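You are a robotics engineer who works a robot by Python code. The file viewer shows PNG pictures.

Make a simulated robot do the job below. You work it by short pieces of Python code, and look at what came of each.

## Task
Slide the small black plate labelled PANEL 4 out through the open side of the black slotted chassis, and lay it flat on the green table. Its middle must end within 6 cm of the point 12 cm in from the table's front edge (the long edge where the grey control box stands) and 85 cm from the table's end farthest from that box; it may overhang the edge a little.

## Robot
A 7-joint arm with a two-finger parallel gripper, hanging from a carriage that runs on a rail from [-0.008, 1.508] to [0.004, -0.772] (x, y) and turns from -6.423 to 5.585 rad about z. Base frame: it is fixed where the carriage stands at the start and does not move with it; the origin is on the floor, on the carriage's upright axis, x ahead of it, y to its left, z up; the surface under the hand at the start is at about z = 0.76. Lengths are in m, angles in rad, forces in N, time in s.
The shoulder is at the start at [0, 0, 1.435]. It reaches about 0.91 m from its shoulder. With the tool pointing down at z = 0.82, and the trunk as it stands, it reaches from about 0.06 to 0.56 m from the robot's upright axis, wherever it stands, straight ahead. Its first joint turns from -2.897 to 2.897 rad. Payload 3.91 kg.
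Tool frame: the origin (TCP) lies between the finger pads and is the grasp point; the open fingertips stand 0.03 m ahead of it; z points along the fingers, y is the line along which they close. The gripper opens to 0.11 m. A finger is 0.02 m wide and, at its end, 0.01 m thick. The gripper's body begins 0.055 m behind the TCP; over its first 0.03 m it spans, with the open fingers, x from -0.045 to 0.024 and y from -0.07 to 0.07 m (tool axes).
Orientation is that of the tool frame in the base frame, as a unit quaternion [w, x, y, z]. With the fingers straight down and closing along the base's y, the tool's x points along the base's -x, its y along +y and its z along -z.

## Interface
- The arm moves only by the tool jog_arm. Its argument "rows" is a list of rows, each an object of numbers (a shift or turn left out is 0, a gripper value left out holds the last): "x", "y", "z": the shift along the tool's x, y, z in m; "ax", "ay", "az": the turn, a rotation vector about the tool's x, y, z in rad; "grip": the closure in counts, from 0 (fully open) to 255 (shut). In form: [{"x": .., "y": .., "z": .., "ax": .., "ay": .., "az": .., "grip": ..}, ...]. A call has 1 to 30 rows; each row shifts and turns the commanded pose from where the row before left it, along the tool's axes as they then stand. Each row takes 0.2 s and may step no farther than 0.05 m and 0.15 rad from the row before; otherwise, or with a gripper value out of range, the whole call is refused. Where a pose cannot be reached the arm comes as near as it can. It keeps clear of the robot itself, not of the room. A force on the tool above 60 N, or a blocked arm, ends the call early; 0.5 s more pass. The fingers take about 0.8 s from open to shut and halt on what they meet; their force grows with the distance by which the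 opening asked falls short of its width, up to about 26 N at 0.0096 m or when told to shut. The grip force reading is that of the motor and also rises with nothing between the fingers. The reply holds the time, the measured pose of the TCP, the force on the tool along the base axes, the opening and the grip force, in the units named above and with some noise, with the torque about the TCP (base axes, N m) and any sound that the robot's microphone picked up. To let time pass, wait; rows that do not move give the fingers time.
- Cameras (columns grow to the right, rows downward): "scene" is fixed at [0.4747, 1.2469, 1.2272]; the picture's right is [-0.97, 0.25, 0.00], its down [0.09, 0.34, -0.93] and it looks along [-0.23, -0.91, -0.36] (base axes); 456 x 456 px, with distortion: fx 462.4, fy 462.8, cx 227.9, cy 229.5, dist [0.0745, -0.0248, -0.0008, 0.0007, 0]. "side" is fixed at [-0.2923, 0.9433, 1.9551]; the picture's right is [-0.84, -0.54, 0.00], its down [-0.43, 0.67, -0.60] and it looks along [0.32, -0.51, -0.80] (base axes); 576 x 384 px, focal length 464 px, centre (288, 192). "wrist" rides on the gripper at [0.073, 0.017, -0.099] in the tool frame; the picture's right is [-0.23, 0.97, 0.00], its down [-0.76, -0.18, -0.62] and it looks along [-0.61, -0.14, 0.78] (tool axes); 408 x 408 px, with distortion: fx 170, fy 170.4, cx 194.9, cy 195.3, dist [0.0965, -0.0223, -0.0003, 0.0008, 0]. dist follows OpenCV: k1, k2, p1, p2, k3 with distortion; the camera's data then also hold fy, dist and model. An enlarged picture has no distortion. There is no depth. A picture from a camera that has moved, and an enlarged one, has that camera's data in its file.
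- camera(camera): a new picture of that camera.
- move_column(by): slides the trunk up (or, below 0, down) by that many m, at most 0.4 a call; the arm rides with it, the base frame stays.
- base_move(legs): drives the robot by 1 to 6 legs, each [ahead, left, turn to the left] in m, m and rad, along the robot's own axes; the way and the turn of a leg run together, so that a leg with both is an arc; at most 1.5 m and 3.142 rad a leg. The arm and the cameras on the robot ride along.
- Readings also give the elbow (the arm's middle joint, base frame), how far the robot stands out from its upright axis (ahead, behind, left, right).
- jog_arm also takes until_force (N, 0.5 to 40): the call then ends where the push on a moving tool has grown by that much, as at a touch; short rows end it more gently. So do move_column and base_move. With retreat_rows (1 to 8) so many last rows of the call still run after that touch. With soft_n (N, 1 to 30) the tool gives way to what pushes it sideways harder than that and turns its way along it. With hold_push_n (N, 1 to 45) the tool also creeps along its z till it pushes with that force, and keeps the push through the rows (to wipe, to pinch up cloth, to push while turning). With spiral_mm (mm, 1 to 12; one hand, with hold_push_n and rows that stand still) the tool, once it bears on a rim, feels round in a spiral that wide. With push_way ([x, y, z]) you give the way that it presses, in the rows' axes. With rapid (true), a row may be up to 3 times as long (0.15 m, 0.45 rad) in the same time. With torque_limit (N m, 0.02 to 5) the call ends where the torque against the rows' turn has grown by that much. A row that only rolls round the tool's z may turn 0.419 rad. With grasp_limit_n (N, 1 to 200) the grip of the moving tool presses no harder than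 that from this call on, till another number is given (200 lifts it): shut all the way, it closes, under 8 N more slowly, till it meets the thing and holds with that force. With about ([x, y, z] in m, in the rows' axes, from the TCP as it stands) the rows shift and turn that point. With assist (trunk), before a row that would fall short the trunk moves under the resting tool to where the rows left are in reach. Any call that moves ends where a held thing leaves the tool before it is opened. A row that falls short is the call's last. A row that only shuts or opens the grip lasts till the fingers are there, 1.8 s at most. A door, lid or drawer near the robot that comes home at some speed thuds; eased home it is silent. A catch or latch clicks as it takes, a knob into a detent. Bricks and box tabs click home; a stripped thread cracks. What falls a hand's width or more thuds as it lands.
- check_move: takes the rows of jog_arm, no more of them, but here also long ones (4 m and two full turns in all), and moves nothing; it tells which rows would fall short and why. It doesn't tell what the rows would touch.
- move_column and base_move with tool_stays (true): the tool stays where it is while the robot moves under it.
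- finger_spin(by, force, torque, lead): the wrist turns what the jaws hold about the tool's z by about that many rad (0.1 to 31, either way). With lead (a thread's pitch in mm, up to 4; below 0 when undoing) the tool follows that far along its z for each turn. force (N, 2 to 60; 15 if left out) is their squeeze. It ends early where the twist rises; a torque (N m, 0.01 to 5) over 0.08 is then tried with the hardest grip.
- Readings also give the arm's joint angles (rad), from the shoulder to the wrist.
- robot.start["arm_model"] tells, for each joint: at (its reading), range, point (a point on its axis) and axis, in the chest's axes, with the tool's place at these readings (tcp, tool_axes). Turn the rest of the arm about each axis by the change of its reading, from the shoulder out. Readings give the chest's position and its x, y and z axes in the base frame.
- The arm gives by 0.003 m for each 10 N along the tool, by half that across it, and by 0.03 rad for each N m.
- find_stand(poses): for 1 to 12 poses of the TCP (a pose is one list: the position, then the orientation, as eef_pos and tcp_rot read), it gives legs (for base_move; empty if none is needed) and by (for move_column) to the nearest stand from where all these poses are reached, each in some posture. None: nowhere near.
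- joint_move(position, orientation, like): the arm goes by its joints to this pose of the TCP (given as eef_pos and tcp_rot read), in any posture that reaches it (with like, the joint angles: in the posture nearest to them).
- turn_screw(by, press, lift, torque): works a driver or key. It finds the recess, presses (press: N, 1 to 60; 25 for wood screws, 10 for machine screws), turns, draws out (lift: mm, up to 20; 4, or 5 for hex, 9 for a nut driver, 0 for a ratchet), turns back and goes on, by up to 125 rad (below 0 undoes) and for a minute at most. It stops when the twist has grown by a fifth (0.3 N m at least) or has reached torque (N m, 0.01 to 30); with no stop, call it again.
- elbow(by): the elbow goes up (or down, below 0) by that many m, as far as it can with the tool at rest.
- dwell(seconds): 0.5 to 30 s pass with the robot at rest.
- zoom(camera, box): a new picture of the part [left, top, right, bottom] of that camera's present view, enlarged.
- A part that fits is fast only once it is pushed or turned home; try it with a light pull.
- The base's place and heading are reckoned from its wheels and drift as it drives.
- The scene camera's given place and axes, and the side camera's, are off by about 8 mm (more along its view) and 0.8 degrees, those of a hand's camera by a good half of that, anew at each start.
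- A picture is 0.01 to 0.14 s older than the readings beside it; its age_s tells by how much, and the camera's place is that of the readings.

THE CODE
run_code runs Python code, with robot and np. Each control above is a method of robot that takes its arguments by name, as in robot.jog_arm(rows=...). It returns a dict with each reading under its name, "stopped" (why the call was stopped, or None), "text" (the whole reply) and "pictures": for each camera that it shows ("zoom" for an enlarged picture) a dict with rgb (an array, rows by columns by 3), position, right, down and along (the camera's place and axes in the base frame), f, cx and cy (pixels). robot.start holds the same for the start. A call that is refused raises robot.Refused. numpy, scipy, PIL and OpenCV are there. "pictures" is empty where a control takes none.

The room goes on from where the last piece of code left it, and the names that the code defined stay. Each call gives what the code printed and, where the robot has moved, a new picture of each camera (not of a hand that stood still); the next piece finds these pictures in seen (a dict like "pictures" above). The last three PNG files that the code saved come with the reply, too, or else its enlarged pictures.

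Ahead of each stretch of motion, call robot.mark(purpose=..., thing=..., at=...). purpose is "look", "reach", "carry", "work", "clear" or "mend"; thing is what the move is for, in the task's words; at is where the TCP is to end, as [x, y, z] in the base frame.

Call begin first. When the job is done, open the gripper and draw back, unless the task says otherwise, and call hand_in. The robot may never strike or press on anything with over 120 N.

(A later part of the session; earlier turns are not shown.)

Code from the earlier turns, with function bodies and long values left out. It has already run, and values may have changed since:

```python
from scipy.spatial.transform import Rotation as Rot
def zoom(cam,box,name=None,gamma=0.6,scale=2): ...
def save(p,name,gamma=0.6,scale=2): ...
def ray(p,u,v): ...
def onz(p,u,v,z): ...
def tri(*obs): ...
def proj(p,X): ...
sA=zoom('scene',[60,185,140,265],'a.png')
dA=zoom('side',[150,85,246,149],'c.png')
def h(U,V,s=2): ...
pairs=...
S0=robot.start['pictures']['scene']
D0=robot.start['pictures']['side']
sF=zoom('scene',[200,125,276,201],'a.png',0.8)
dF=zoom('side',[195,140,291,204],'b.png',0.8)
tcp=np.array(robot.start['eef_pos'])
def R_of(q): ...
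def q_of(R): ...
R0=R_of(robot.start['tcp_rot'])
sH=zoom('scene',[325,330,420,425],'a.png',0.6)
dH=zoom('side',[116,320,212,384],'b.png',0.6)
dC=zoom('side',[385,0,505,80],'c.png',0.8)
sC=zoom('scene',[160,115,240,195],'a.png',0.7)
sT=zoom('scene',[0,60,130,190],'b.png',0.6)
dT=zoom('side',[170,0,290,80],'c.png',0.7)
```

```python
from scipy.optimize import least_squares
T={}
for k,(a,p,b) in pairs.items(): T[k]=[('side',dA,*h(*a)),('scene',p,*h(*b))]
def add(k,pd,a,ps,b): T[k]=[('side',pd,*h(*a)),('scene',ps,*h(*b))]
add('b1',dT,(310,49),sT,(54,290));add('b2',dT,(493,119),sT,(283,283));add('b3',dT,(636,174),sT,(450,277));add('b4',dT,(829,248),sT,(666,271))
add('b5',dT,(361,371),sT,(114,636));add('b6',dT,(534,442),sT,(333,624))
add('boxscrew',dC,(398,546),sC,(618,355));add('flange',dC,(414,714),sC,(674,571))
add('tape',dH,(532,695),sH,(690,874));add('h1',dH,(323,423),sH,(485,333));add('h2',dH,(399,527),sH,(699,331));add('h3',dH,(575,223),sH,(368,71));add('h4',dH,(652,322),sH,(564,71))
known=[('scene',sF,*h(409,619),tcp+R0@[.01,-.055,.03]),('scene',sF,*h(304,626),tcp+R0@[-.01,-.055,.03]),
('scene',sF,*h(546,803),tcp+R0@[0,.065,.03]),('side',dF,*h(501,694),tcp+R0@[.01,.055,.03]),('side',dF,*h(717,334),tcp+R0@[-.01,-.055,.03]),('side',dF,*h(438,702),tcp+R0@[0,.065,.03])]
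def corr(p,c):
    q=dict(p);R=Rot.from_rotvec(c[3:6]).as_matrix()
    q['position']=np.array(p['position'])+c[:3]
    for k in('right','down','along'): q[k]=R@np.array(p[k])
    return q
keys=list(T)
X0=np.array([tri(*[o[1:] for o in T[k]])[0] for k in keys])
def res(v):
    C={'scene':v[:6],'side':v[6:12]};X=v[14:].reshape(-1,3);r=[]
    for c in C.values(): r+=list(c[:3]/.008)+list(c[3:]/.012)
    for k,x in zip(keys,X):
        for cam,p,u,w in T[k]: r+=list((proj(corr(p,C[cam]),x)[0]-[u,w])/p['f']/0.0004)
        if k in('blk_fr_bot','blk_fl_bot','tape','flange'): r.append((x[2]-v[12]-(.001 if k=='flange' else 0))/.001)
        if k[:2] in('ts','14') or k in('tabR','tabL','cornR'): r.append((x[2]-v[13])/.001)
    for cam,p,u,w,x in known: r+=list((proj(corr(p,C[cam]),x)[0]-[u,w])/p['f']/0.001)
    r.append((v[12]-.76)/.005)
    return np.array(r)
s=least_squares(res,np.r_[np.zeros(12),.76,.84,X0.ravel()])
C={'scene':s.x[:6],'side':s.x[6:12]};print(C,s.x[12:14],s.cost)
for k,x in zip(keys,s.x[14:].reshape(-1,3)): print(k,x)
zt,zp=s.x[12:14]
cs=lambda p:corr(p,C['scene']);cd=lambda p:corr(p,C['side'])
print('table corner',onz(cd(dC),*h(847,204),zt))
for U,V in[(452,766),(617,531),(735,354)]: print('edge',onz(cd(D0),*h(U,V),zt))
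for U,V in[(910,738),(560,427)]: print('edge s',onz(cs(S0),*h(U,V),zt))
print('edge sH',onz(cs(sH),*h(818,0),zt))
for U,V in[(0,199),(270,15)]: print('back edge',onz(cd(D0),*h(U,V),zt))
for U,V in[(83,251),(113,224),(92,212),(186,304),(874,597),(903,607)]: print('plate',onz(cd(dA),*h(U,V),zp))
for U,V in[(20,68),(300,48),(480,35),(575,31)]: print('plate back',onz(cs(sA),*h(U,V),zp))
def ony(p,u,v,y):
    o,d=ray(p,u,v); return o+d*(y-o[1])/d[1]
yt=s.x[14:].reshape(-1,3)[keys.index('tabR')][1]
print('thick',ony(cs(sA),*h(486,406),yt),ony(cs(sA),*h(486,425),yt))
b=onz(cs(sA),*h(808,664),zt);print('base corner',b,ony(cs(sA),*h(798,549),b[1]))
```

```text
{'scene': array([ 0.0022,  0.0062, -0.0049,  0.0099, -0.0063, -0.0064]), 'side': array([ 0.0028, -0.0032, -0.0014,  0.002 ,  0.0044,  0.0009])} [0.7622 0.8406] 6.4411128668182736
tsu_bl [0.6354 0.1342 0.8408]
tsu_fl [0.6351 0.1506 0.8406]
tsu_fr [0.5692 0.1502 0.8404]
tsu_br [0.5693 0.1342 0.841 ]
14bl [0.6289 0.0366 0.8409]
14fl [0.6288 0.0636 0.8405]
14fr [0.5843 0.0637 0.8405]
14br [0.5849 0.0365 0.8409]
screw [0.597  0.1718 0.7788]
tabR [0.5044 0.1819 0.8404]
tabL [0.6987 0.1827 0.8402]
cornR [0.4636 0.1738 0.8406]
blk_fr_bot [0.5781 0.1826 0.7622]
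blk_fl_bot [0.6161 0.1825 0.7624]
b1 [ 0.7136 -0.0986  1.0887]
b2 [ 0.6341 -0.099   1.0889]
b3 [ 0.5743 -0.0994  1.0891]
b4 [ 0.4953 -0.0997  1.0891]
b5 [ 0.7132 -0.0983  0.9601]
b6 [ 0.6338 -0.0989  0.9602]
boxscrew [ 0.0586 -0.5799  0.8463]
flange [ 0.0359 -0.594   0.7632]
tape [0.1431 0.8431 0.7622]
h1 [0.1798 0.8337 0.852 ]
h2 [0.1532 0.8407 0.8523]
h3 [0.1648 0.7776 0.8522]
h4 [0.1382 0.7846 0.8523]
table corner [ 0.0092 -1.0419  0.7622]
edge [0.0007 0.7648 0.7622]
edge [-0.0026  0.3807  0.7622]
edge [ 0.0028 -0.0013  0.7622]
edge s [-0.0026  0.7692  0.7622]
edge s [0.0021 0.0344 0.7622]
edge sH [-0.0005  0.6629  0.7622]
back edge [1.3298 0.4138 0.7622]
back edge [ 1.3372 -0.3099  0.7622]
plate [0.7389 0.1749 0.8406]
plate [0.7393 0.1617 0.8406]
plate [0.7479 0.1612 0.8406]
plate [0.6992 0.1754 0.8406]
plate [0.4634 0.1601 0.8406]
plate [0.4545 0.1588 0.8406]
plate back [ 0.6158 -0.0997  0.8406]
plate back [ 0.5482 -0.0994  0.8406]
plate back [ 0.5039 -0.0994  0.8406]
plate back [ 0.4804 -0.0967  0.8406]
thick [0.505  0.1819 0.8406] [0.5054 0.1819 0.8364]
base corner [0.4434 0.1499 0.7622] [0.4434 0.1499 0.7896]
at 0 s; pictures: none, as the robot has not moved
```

```python
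AM=robot.start['arm_model'];q0=np.array(AM['at']);lim=np.array(AM['range']);PT=np.array(AM['point']);AX=np.array(AM['axis']);AX/=np.linalg.norm(AX,axis=1)[:,None]
def fk(q,chest,head=0):
    R=Rot.from_rotvec([0,0,head]).as_matrix();t=np.array(chest,float);pts=[];axs=[]
    for i in range(7):
        pts.append(R@PT[i]+t);axs.append(R@AX[i])
        Ri=Rot.from_rotvec(AX[i]*(q[i]-q0[i])).as_matrix()
        t=t+R@(PT[i]-Ri@PT[i]);R=R@Ri
    return R@np.array(AM['tcp'])+t,R@np.array(AM['tool_axes']).T,np.array(pts),np.array(axs)
Rz=lambda a:Rot.from_rotvec([0,0,a]).as_matrix()
Rg=Rz(.006)@np.array([[-1,0,0],[0,0,-1],[0,-1,0]],float).T
Rp=Rz(np.pi/2)@Rg
print(Rg,Rp)
P=lambda x,R:[float(a) for a in x]+q_of(R)
poses=[P([.6015,.16,.838],Rg),P([.6,.46,.838],Rg),P([-.03,.53,.764],Rp)]
print(robot.find_stand(poses=poses)['text'])
print(robot.find_stand(poses=poses[:2])['text'])
print(robot.find_stand(poses=poses[2:])['text'])
# gripper body size
def onx(p,u,v,x):
    o,d=ray(p,u,v); return o+d*(x-o[0])/d[0]
for n,a,b in[('rail bottom',(515,477),(667,274)),('rail top',(512,419),(668,153)),('green top',(498,322),(655,-5)),('finger mount',(430,538),(628,371)),('finger step',(452,655),(612,637))]:
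    x,e=tri((cd(dF),*h(*a)),(cs(sF),*h(*b)));print(n,R0.T@(x-tcp),e)
```

```text
[[-1.     0.     0.006]
 [-0.006  0.    -1.   ]
 [ 0.    -1.     0.   ]] [[ 0.006  0.     1.   ]
 [-1.     0.     0.006]
 [ 0.    -1.     0.   ]]
legs: None
by: None
legs: None
by: None
legs: [[-0.0012, 0.2299, 0.0]]
by: -0.3
rail bottom [ 0.0225  0.0548 -0.0546] [0.0004742747460522223, 0.00047427474605221285]
rail top [ 0.0229  0.054  -0.0737] [0.0001347225485308303, 0.00013472254853091076]
green top [ 0.0204  0.0511 -0.0989] [0.0010795850163535683, 0.0010795850163537143]
finger mount [ 0.0111  0.0708 -0.0429] [0.0005764481954073767, 0.0005764481954074161]
finger step [0.01   0.0685 0.0013] [0.00033425151325435095, 0.00033425151325443665]
at 0 s; pictures: scene, wrist, side
```

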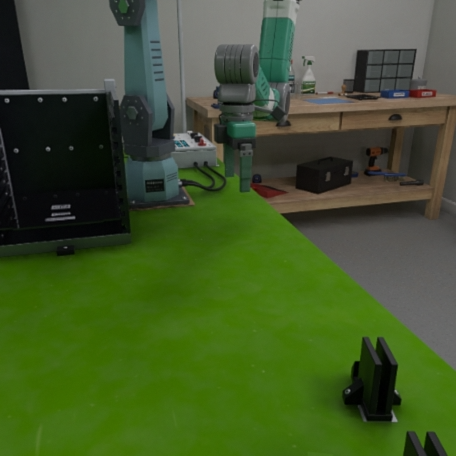

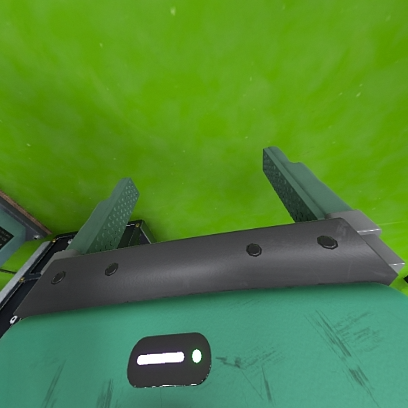

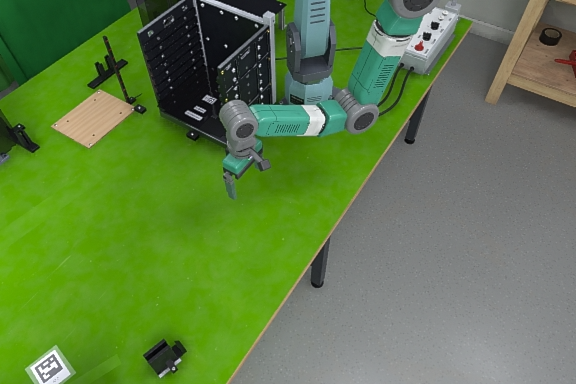

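```python
def ik(x,R,q,chest,head=0,it=100,w=None):
    q=np.array(q,float)
    for _ in range(it):
        p,Rr,pts,axs=fk(q,chest,head)
        e=np.r_[x-p,Rot.from_matrix(R@Rr.T).as_rotvec()]
        if np.linalg.norm(e)<1e-4: break
        J=np.vstack([np.cross(axs,p-pts).T,axs.T])
        dq=J.T@np.linalg.solve(J@J.T+1e-4*np.eye(6),e)
        q=np.clip(q+dq*min(1,.2/np.abs(dq).max()),lim[:,0],lim[:,1])
    return q,np.linalg.norm(e),pts
for j4 in(.035,.2,.4,.6,1):
    q=q0.copy();q[3]=j4;print(j4,np.linalg.norm(fk(q,[0,0,0])[2][5]))
com=np.array([.6025,.042,.838])
for a in(0,5,10,15,20,25,30):
    R=Rz(np.radians(a))@Rg;g=com-R[:,2]*(.12/abs(R[1,2]))
    print(a,g,[robot.find_stand(poses=ps)['text'].replace('\n',' ') for ps in([P(g,R)],[P(g,R),P(g+[0,.29,0],R)],[P(g,R),P(g+[0,.29,0],R),P([-.02,.53+g[0]-.6,.764],Rz(np.pi/2)@R)])])
```

```text
0.035 0.7011548505668007
0.2 0.7039486912238774
0.4 0.7009175610366128
0.6 0.6908848797907323
1 0.6502851754885557
0 [0.6018 0.162  0.838 ] ['legs: None by: None', 'legs: None by: None', 'legs: None by: None']
5 [0.5913 0.162  0.838 ] ['legs: [[-0.0015, 0.3049, 0.0]] by: -0.3', 'legs: [[-0.0027, 0.5299, 0.0]] by: -0.3', 'legs: [[-0.0027, 0.5299, 0.0]] by: -0.3']
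10 [0.5806 0.162  0.838 ] ['legs: [[-0.0015, 0.3049, 0.0]] by: -0.3', 'legs: [[-0.0023, 0.45, 0.0]] by: -0.3', 'legs: [[-0.0023, 0.45, 0.0]] by: -0.3']
15 [0.5696 0.162  0.838 ] ['legs: [[-0.0015, 0.3049, 0.0]] by: -0.3', 'legs: [[-0.0023, 0.45, 0.0]] by: -0.3', 'legs: [[-0.0023, 0.45, 0.0]] by: -0.3']
20 [0.558 0.162 0.838] ['legs: [[-0.0015, 0.3049, 0.0]] by: -0.3', 'legs: [[-0.0023, 0.45, 0.0]] by: -0.3', 'legs: [[-0.0023, 0.45, 0.0]] by: -0.3']
25 [0.5457 0.162  0.838 ] ['legs: [[-0.0012, 0.2299, 0.0]] by: -0.3', 'legs: [[-0.0023, 0.4549, 0.0]] by: -0.3', 'legs: [[-0.0023, 0.4549, 0.0]] by: -0.3']
30 [0.5323 0.162  0.838 ] ['legs: [[-0.0008, 0.15, 0.0]] by: -0.3', 'legs: [[-0.0023, 0.45, 0.0]] by: -0.3', 'legs: [[-0.0023, 0.45, 0.0]] by: -0.3']
at 0 s; pictures: scene, wrist, side
```

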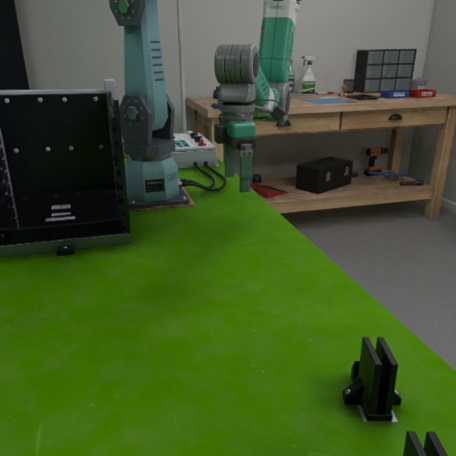

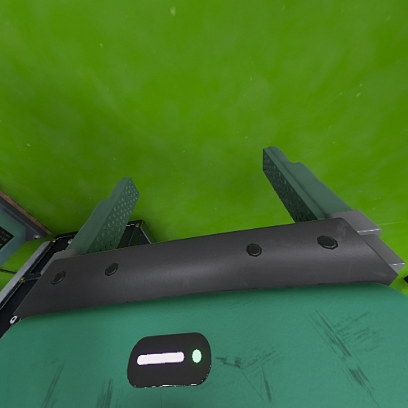

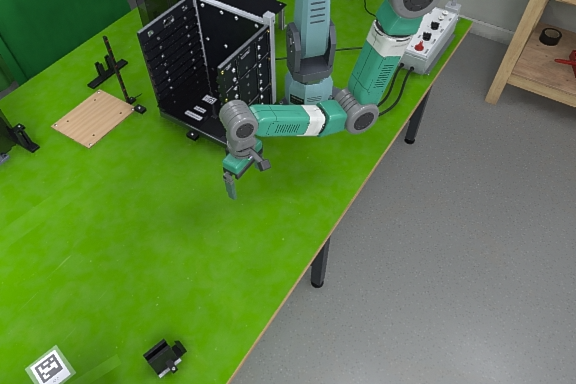

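```python
from scipy.spatial.transform import Slerp
dL1=zoom('side',[270,230,366,294],'a.png',0.6,1);dL2=zoom('side',[365,85,461,149],'b.png',0.6,1)
print('legs',onz(cd(D0),*h(819,281),0),onz(cd(D0),*h(635,566),0))
def seg(x0,Ra,x1,Rb,n):
    sl=Slerp([0,1],Rot.from_matrix([Ra,Rb]))
    return [(np.array(x0)+(np.array(x1)-x0)*t,sl(t).as_matrix()) for t in np.linspace(0,1,n+1)[1:]]
Ra=Rz(np.radians(10))@Rg;Rpl=Rz(np.pi/2)@Ra
def sim(path,q,chests,tag,ev=3):
    for i,((x,R),c) in enumerate(zip(path,chests)):
        q,e,pts=ik(x,R,q,c)
        if i%ev==ev-1: print(tag,x.round(3),q.round(2),round(e,4),'elb',pts[3].round(3))
    return q
c0=np.array([0,0,1.434]);c1=np.array([-.003,.5,1.434]);c2=c1-[0,0,.28]
q=sim([(tcp,R0)]*12,q0,np.linspace(c0,c1,12),'base')
A=np.array([.515,.28,.98])
q=sim(seg(tcp,R0,A,Ra,12),q,[c1]*12,'jog1')
q=sim([(A,Ra)]*6,q,np.linspace(c1,c2,6),'col')
B=np.array([.568,.23,.838]);G=np.array([.58,.162,.838]);E=G+[0,.28,0]
q=sim(seg(A,Ra,B,Ra,6)+seg(B,Ra,G,Ra,3)+seg(G,Ra,E,Ra,6),q,[c2]*15,'grasp');qE=q
q=sim(seg(E,Ra,[-.02,.53,.90],Rpl,24)+seg(np.array([-.02,.53,.90]),Rpl,[-.02,.53,.765],Rpl,6),q,[c2]*30,'carry')
def rows_of(path,x,R,grips=None):
    rows=[]
    for i,(x1,R1) in enumerate(path):
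        d=R.T@(x1-x);a=Rot.from_matrix(R.T@R1).as_rotvec()
        r=dict(zip(('x','y','z','ax','ay','az'),map(float,np.r_[d,a])))
        if grips is not None: r['grip']=int(grips[i])
        rows.append(r);x,R=x1,R1
    return rows
r=robot.check_move(rows=rows_of(seg(tcp,R0,A,Ra,12),tcp,R0));print(r['text'],r.keys())
```

```text
legs [ 0.1093 -0.9736  0.    ] [0.1   0.077 0.   ]
base [0.224 0.348 0.986] [-0.68 -0.07 -0.17  2.08 -0.01 -2.01  0.84] 0.0074 elb [0.006 0.104 1.077]
base [0.224 0.348 0.986] [-0.54 -0.31  0.04  2.31  0.02 -1.99  0.51] 0.0 elb [-0.064  0.188  1.084]
base [0.224 0.348 0.986] [-0.41 -0.44  0.35  2.37  0.16 -1.95  0.15] 0.0 elb [-0.107  0.305  1.097]
base [0.224 0.348 0.986] [-0.33 -0.38  0.73  2.26  0.27 -1.96 -0.25] 0.0 elb [-0.095  0.442  1.093]
jog1 [0.297 0.331 0.985] [-0.55 -0.26  0.72  2.14 -0.22 -1.84 -0.25] 0.0 elb [-0.044  0.446  1.083]
jog1 [0.369 0.314 0.983] [-0.68 -0.09  0.75  1.89 -0.71 -1.63 -0.25] 0.0 elb [0.009 0.477 1.077]
jog1 [0.442 0.297 0.982] [-0.66  0.13  0.78  1.51 -1.25 -1.33 -0.11] 0.0 elb [0.071 0.523 1.085]
jog1 [0.515 0.28  0.98 ] [-0.35  0.42  0.69  0.91 -1.98 -1.2   0.34] 0.0 elb [0.167 0.537 1.122]
col [0.515 0.28  0.98 ] [-0.51  0.35  0.75  1.36 -1.79 -1.17 -0.06] 0.0001 elb [0.139 0.55  0.998]
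col [0.515 0.28  0.98 ] [-0.54  0.48  0.76  1.73 -1.68 -1.12 -0.54] 0.0001 elb [0.171 0.574 0.85 ]
grasp [0.542 0.255 0.909] [-0.45  0.48  0.75  1.49 -1.76 -1.07 -0.31] 0.0 elb [0.179 0.559 0.852]
grasp [0.568 0.23  0.838] [-0.3   0.54  0.71  1.17 -1.9  -1.04 -0.03] 0.0 elb [0.202 0.538 0.864]
grasp [0.58  0.162 0.838] [-0.12  0.62  0.69  1.03 -1.97 -0.93  0.03] 0.0 elb [0.229 0.503 0.882]
grasp [0.58  0.302 0.838] [-0.41  0.56  0.69  1.13 -1.91 -1.18 -0.01] 0.0 elb [0.203 0.563 0.869]
grasp [0.58  0.442 0.838] [-0.6   0.62  0.65  1.02 -1.94 -1.44  0.03] 0.0 elb [0.201 0.612 0.883]
carry [0.505 0.453 0.846] [-0.88  0.26  0.69  1.56 -1.7  -1.38 -0.19] 0.0001 elb [0.091 0.577 0.818]
carry [0.43  0.464 0.853] [-1.06 -0.1   0.61  1.93 -1.48 -1.47 -0.27] 0.0 elb [0.013 0.484 0.797]
carry [0.355 0.475 0.861] [-1.13 -0.43  0.44  2.2  -1.39 -1.57 -0.24] 0.0 elb [-0.038  0.387  0.816]
carry [0.28  0.486 0.869] [-1.18 -0.71  0.22  2.4  -1.43 -1.63 -0.13] 0.0 elb [-0.073  0.31   0.86 ]
carry [0.205 0.497 0.877] [-1.25 -0.93 -0.02  2.51 -1.59 -1.67 -0.  ] 0.0 elb [-0.087  0.25   0.913]
carry [0.13  0.508 0.885] [-1.34 -1.09 -0.29  2.53 -1.82 -1.72  0.1 ] 0.0 elb [-0.081  0.212  0.956]
carry [0.055 0.519 0.892] [-1.41 -1.15 -0.56  2.47 -2.05 -1.77  0.16] 0.0 elb [-0.071  0.196  0.978]
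carry [-0.02  0.53  0.9 ] [-1.44 -1.15 -0.78  2.36 -2.25 -1.78  0.16] 0.0 elb [-0.07   0.193  0.983]
carry [-0.02   0.53   0.832] [-1.42 -1.07 -0.68  2.19 -2.12 -1.8   0.29] 0.0 elb [-0.07   0.208  0.958]
carry [-0.02   0.53   0.765] [-1.4  -0.99 -0.62  1.98 -2.02 -1.81  0.42] 0.0 elb [-0.073  0.229  0.932]
would fall short: row 8, 9, 10, 11, 12 (row 8: the arm is stretched; short by 0.006 m and 0.035 rad; the last pose is in reach with the trunk moved by -0.3 m; with assist the robot looks for a place from which the rows are in reach) dict_keys(['stopped', 'text', 'would fall short', 'pictures'])
at 0 s; pictures: scene, wrist, side, a.png, b.png
```

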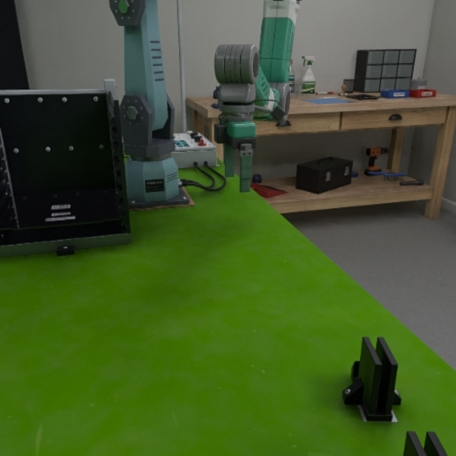

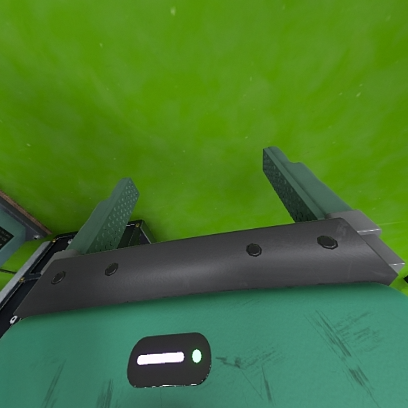

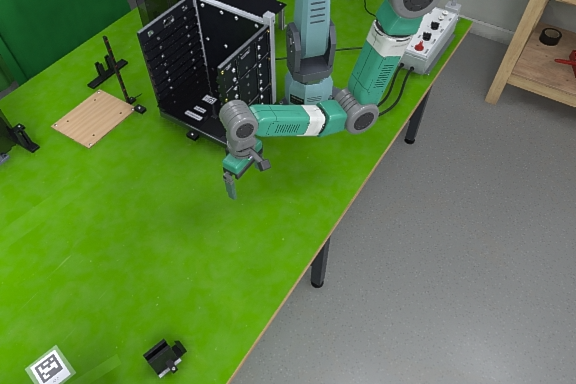

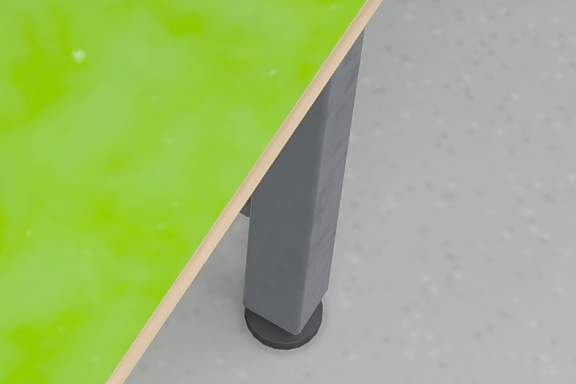

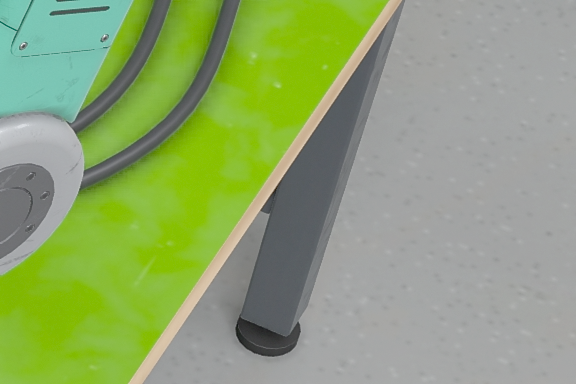

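```python
Ra=Rz(np.radians(20))@Rg;Rpl=Rz(np.pi/2)@Ra
def show(r):
    global last
    last=r
    print(r['text'])
def pose(r=None):
    r=r or last
    return np.array(r['eef_pos']),R_of(r['tcp_rot'])
robot.mark(purpose='reach',thing='black plate labelled PANEL 4',at=[float(a) for a in tcp])
show(robot.base_move(legs=[[-0.0026,0.49,0.0]],tool_stays=True))
G=com-Ra[:,2]*(0.14/np.cos(np.radians(20))-0.045+0.03);print(G)
A=G-Ra[:,2]*0.085+[0,0,.17];print(A)
x,R=pose()
print(robot.check_move(rows=rows_of(seg(x,R,A,Ra,14),x,R))['text'])
```

```text
t: 2.2
eef_pos: [0.223, 0.3509, 0.9855]
tcp_rot: [0.0, 0.001, 1.0, 0.001]
force: [0.8, 0.3, 1.0]
moment: [0.04, -0.01, 0.02]
width: 0.1102
gripper_force: 0.1
joint angles: [-0.698, -0.028, -0.188, 2.039, -0.005, -2.011, 0.885]
elbow: [0.0183, 0.0971, 1.0773]
trunk travel left (down, up): [-0.357, 0.223]
robot x, y, heading: [0.0006, 0.0739, 0.003]
stands out: [0.321, 0.1, 0.346, 0.1]
chest position: [-0.0003, 0.0745, 1.434]
chest axes: [[1.0, 0.0, 0.0], [0.0, 1.0, -0.0001], [0.0, 0.0001, 1.0]]
cut short: leg 1
[0.5559 0.1676 0.838 ]
[0.5264 0.2473 1.008 ]
would fall short: row 14 (row 14: the arm is stretched; short by 0.02 m and 0.105 rad; the last pose is in reach with the trunk moved by -0.15 m; with assist the robot looks for a place from which the rows are in reach)
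at 2 s; pictures: scene, wrist, side
```

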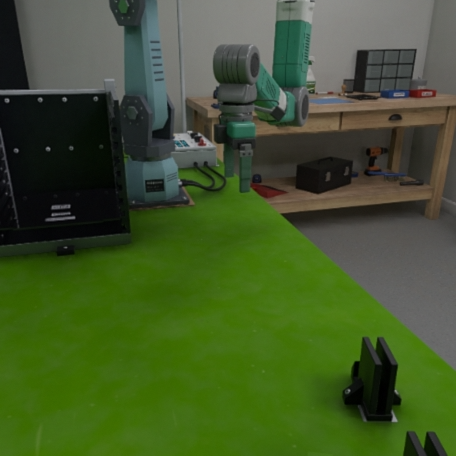

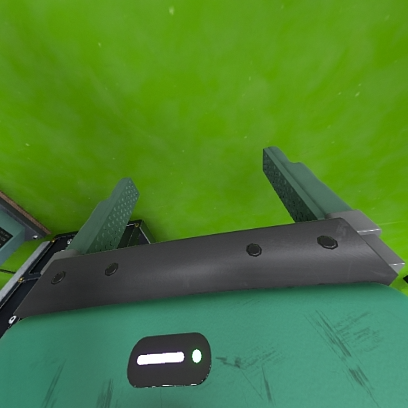

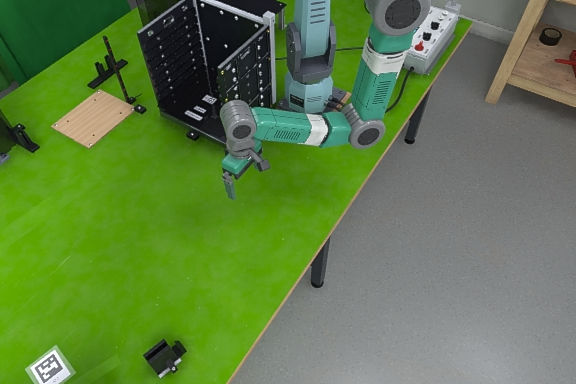

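```python
def ease(n):
    t=np.linspace(0,1,n+1)[1:];return t-0.6*np.sin(2*np.pi*t)/(2*np.pi)
def sege(x0,R_0,x1,R_1,n):
    sl=Slerp([0,1],Rot.from_matrix([R_0,R_1]))
    return [(np.array(x0)+(np.array(x1)-x0)*t,sl(min(t,1)).as_matrix()) for t in ease(n)]
A=np.array([.48,.25,1.025])
x,R=pose()
rows=rows_of(sege(x,R,A,Ra,19),x,R,np.minimum(170,np.linspace(20,300,19)))
c=robot.check_move(rows=rows);print(c['text'],c['would fall short'])
if 'row ' not in c['text'].split('(')[0] or 'no row' in c['text']:
    robot.mark(purpose='reach',thing='black plate labelled PANEL 4',at=A.tolist())
    show(robot.jog_arm(rows=rows))
```

```text
Traceback (most recent call last):
  File "code12", line 9, in <module>
    c=robot.check_move(rows=rows);print(c['text'],c['would fall short'])
                                                  ~^^^^^^^^^^^^^^^^^^^^
KeyError: 'would fall short'
at 2 s; pictures: scene, wrist, side
```

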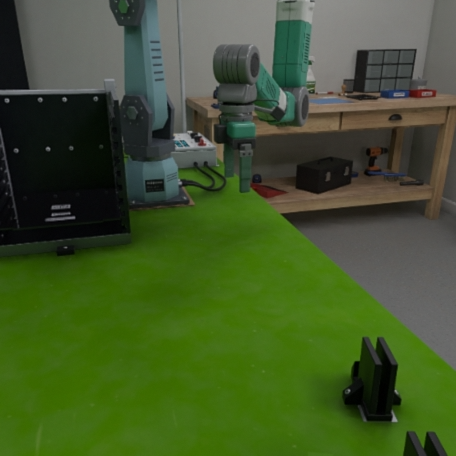

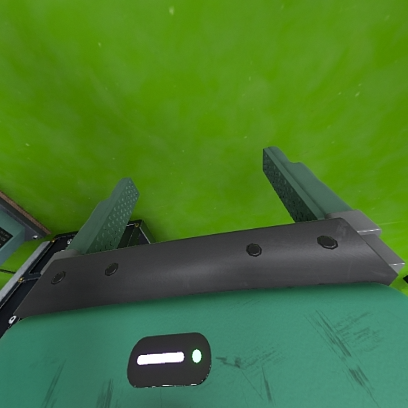

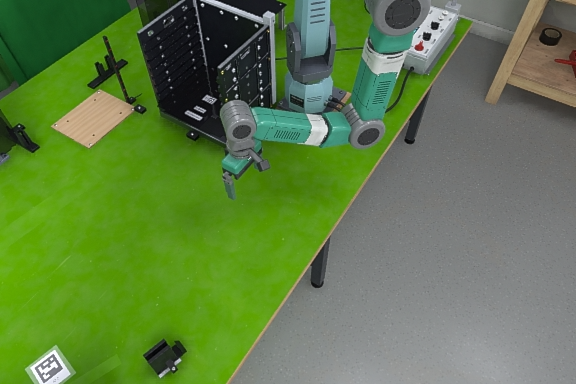

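```python
print(c['text'])
if 'would fall short' not in c:
    robot.mark(purpose='reach',thing='black plate labelled PANEL 4',at=A.tolist())
    show(robot.jog_arm(rows=rows))
    x,R=pose();q=np.array(last['joint angles'])
    c0=np.array(last['chest position']);c1=np.array([-.003,.49,c0[2]]);c2=np.array([-.003,.49,1.264])
    q=sim([(x,R)]*12,q,np.linspace(c0,c1,12),'base')
    B=G-Ra[:,2]*.07;E=G+[0,.29,0]
    q=sim(seg(x-[0,0,.17],Ra,B,Ra,3)+seg(B,Ra,G,Ra,3)+seg(G,Ra,E,Ra,6),q,[c2]*12,'grasp')
    q=sim(seg(E,Ra,[-.035,.305,.85],Rpl,24)+seg(np.array([-.035,.305,.85]),Rpl,[-.035,.305,.765],Rpl,6),q,[c2]*30,'carry')
```

```text
every row is in reach
t: 9.3
eef_pos: [0.4807, 0.2513, 1.0268]
tcp_rot: [-0.125, 0.124, -0.695, 0.697]
force: [-0.4, 0.1, -0.6]
moment: [-0.01, 0.0, -0.04]
width: 0.0368
gripper_force: 0.0
joint angles: [2.063, -0.728, -2.124, 0.663, -2.18, -1.688, 0.387]
elbow: [0.1477, 0.2826, 1.1852]
joints allow a turn about the tool's z of: [2.618, -3.491]
trunk travel left (down, up): [-0.357, 0.223]
robot x, y, heading: [0.0006, 0.074, 0.003]
stands out: [0.503, 0.096, 0.423, 0.1]
chest position: [-0.0002, 0.0747, 1.434]
chest axes: [[1.0, 0.0, 0.0001], [0.0, 1.0, 0.0001], [-0.0001, -0.0001, 1.0]]
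base [0.481 0.251 1.027] [ 1.95 -0.56 -2.05  1.01 -2.09 -1.53  0.25] 0.0001 elb [0.104 0.327 1.141]
base [0.481 0.251 1.027] [ 1.9  -0.37 -1.96  1.28 -1.95 -1.35  0.14] 0.0 elb [0.078 0.387 1.108]
base [0.481 0.251 1.027] [ 1.97 -0.25 -1.88  1.4  -1.85 -1.16  0.1 ] 0.0 elb [0.07  0.455 1.093]
base [0.481 0.251 1.027] [ 2.23 -0.25 -1.87  1.41 -1.88 -0.89  0.11] 0.0001 elb [0.085 0.545 1.092]
grasp [0.532 0.233 0.838] [ 2.6  -0.43 -2.05  1.12 -2.18 -0.82  0.31] 0.0 elb [0.155 0.546 0.948]
grasp [0.556 0.168 0.838] [ 2.86 -0.58 -2.03  0.92 -2.51 -0.71  0.5 ] 0.0014 elb [0.207 0.515 0.976]
grasp [0.556 0.313 0.838] [ 2.46 -0.57 -1.89  1.02 -2.38 -0.92  0.38] 0.0001 elb [0.176 0.589 0.971]
grasp [0.556 0.458 0.838] [ 2.29 -0.66 -1.9   0.87 -2.39 -1.21  0.4 ] 0.0 elb [0.174 0.637 0.99 ]
carry [0.482 0.439 0.839] [ 1.62 -0.36 -1.52  1.41 -2.05 -0.99  0.2 ] 0.0 elb [0.041 0.613 0.931]
carry [0.408 0.419 0.841] [ 0.92 -0.46 -0.76  1.74 -2.09 -0.68  0.27] 0.0 elb [-0.063  0.612  0.933]
carry [0.334 0.4   0.842] [ 0.54 -0.63 -0.31  1.95 -2.26 -0.44  0.55] 0.0 elb [-0.151  0.593  0.955]
carry [0.26  0.381 0.844] [ 0.11 -0.82  0.04  2.05 -2.38 -0.44  0.89] 0.0 elb [-0.235  0.513  0.993]
carry [0.187 0.362 0.845] [-0.25 -1.06  0.21  2.06 -2.46 -0.61  1.18] 0.0 elb [-0.285  0.411  1.059]
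carry [0.113 0.343 0.847] [-0.26 -1.15  0.31  1.98 -2.86 -0.77  1.67] 0.0907 elb [-0.3    0.399  1.087]
carry [0.039 0.324 0.848] [-0.42 -1.15  0.31  1.86 -2.86 -1.05  1.78] 0.2923 elb [-0.282  0.354  1.087]
carry [-0.035  0.305  0.85 ] [-0.57 -1.15  0.25  1.71 -2.86 -1.33  1.8 ] 0.4259 elb [-0.259  0.315  1.086]
carry [-0.035  0.305  0.808] [-0.64 -1.15  0.19  1.52 -2.86 -1.38  1.72] 0.2534 elb [-0.247  0.299  1.086]
carry [-0.035  0.305  0.765] [-0.68 -1.15  0.16  1.3  -2.86 -1.45  1.7 ] 0.0836 elb [-0.24   0.29   1.086]
at 9 s; pictures: scene, wrist, side
```

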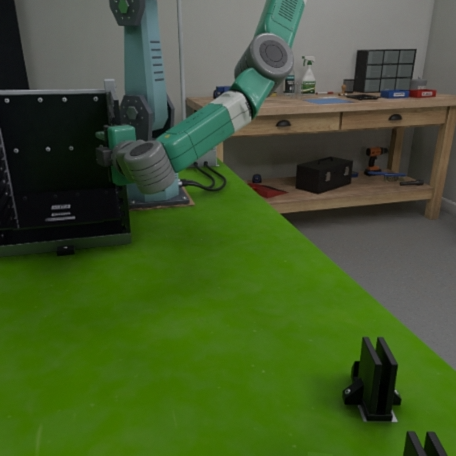

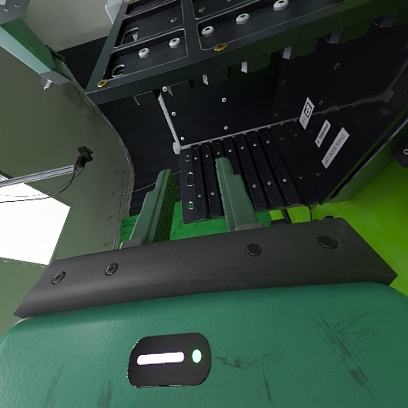

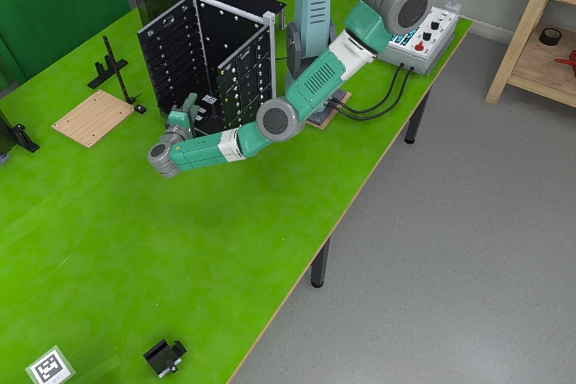

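```python
W1=seen['wrist'];pose1=pose()
wB=zoom('wrist',[270,70,408,208],'a.png',0.6)
sG=zoom('scene',[80,110,156,186],'b.png',0.6)
dG=zoom('side',[140,80,236,144],'c.png',0.6)
qa=np.array([-0.698,-0.028,-0.188,2.039,-0.005,-2.007,0.885]);qn=np.array(last['joint angles'])
sim(seg(np.array([.223,.351,.9855]),R0,A,Ra,18),qa,[c0]*18,'cmp')
def ik2(x,R,q,chest,head,k):
    q=np.array(q,float);mid=lim.mean(1);hw=(lim[:,1]-lim[:,0])/2
    for it in range(25):
        p,Rr,pts,axs=fk(q,chest,head)
        e=np.r_[x-p,Rot.from_matrix(R@Rr.T).as_rotvec()]
        if it>2 and np.linalg.norm(e)<3e-4: break
        J=np.vstack([np.cross(axs,p-pts).T,axs.T]);Ji=J.T@np.linalg.inv(J@J.T+1e-5*np.eye(6))
        dq=Ji@e
        if it<3: dq+=(np.eye(7)-Ji@J)@(-k*((q-mid)/hw)**7)
        q=np.clip(q+dq*min(1,.2/max(1e-9,np.abs(dq).max())),lim[:,0],lim[:,1])
    return q,np.linalg.norm(e),pts
def whole(yb,zs,hd,k,yp=.305,verbose=False):
    x,R=pose1;q=qn.copy();L=[]
    for t in np.linspace(0,1,7)[1:]: L.append((x,R,[0,.075+(yb-.075)*t,1.434],hd*t,0))
    for t in np.linspace(0,1,3)[1:]: L.append((x-[0,0,.17],R,[0,yb,1.264+(zs-1.264)*t],hd,0))
    for p,Rr in seg(x-[0,0,.17],Ra,B,Ra,3)+seg(B,Ra,G,Ra,2)+seg(G,Ra,E,Ra,6)+seg(E,Ra,[-.035,yp,.82],Rpl,18)+seg(np.array([-.035,yp,.82]),Rpl,[-.035,yp,.765],Rpl,2)+seg(np.array([-.035,yp,.765]),Rpl,[-.12,yp-.03,.765],Rpl,2): L.append((p,Rr,[0,yb,zs],hd,k))
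    Q=[];Es=[];El=[]
    for p,Rr,ch,hh,kk in L:
        q,e,pts=ik2(p,Rr,q,ch,hh,kk);Q.append(q);Es.append(e);El.append(pts[3])
        if verbose: print(p.round(3),q.round(2),round(e,3),pts[3].round(2))
    Q=np.array(Q)
    return round(max(Es),3),np.minimum(Q-lim[:,0],lim[:,1]-Q).min(0).round(2),np.array(El).min(0).round(2),Q[-1].round(2)
for yb,zs in[(.49,1.264),(.42,1.24),(.36,1.2),(.3,1.15)]:
    for k in(0,.3): print(yb,zs,k,*whole(yb,zs,0,k))
```

```text
cmp [0.266 0.334 0.992] [-0.91  0.1   0.03  1.89 -0.25 -2.01  0.72] 0.1454 elb [0.046 0.132 1.084]
cmp [0.309 0.317 0.999] [-1.75  0.37  1.1   1.71 -0.89 -2.    0.28] 0.0 elb [0.007 0.223 1.109]
cmp [0.352 0.3   1.005] [-1.57  0.44  0.98  1.51 -1.17 -1.92  0.2 ] 0.0 elb [0.032 0.245 1.121]
cmp [0.394 0.284 1.012] [-1.4   0.5   0.88  1.29 -1.42 -1.84  0.18] 0.0 elb [0.061 0.258 1.133]
cmp [0.437 0.267 1.018] [-1.22  0.56  0.79  1.03 -1.67 -1.78  0.22] 0.0 elb [0.098 0.264 1.147]
cmp [0.48  0.25  1.025] [-0.99  0.65  0.69  0.68 -1.92 -1.76  0.34] 0.0001 elb [0.15  0.262 1.169]
0.49 1.264 0 0.307 [0.   0.   0.47 0.56 0.   0.26 1.25] [-0.29  0.29  0.91] [-0.67 -1.15  0.1   0.97 -2.86 -1.74  1.72]
0.49 1.264 0.3 0.307 [0.01 0.   0.51 0.56 0.   0.09 1.25] [-0.27  0.23  0.91] [-1.01 -1.13 -0.39  0.97 -2.32 -1.92  1.43]
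0.42 1.24 0 0.942 [0.   0.49 0.   0.26 0.   0.   1.22] [-0.33  0.12  0.88] [ 2.8   1.37 -2.57  1.35 -2.86 -1.66  1.78]
0.42 1.24 0.3 0.169 [0.28 0.   0.5  0.46 0.55 0.03 1.93] [-0.27  0.11  0.89] [-1.21 -1.1  -0.65  1.27 -2.14 -1.97  1.07]
0.36 1.2 0 1.399 [0.   0.42 0.   0.18 0.   0.   1.28] [-0.34  0.05  0.85] [ 2.86  1.54 -2.57  1.66 -2.86 -1.56  1.72]
0.36 1.2 0.3 0.069 [0.5  0.   0.49 0.34 0.54 0.06 2.19] [-0.27  0.05  0.85] [-1.29 -1.1  -0.75  1.53 -2.15 -1.95  0.81]
0.3 1.15 0 1.836 [0.   0.33 0.   0.06 0.   0.   1.35] [-0.34 -0.02  0.8 ] [ 2.86  1.72 -2.57  1.98 -2.86 -1.46  1.65]
0.3 1.15 0.3 0.007 [0.66 0.   0.48 0.21 0.53 0.08 2.46] [-0.26 -0.    0.81] [-1.35 -1.06 -0.84  1.76 -2.19 -1.93  0.54]
at 9 s; pictures: a.png, b.png, c.png
```

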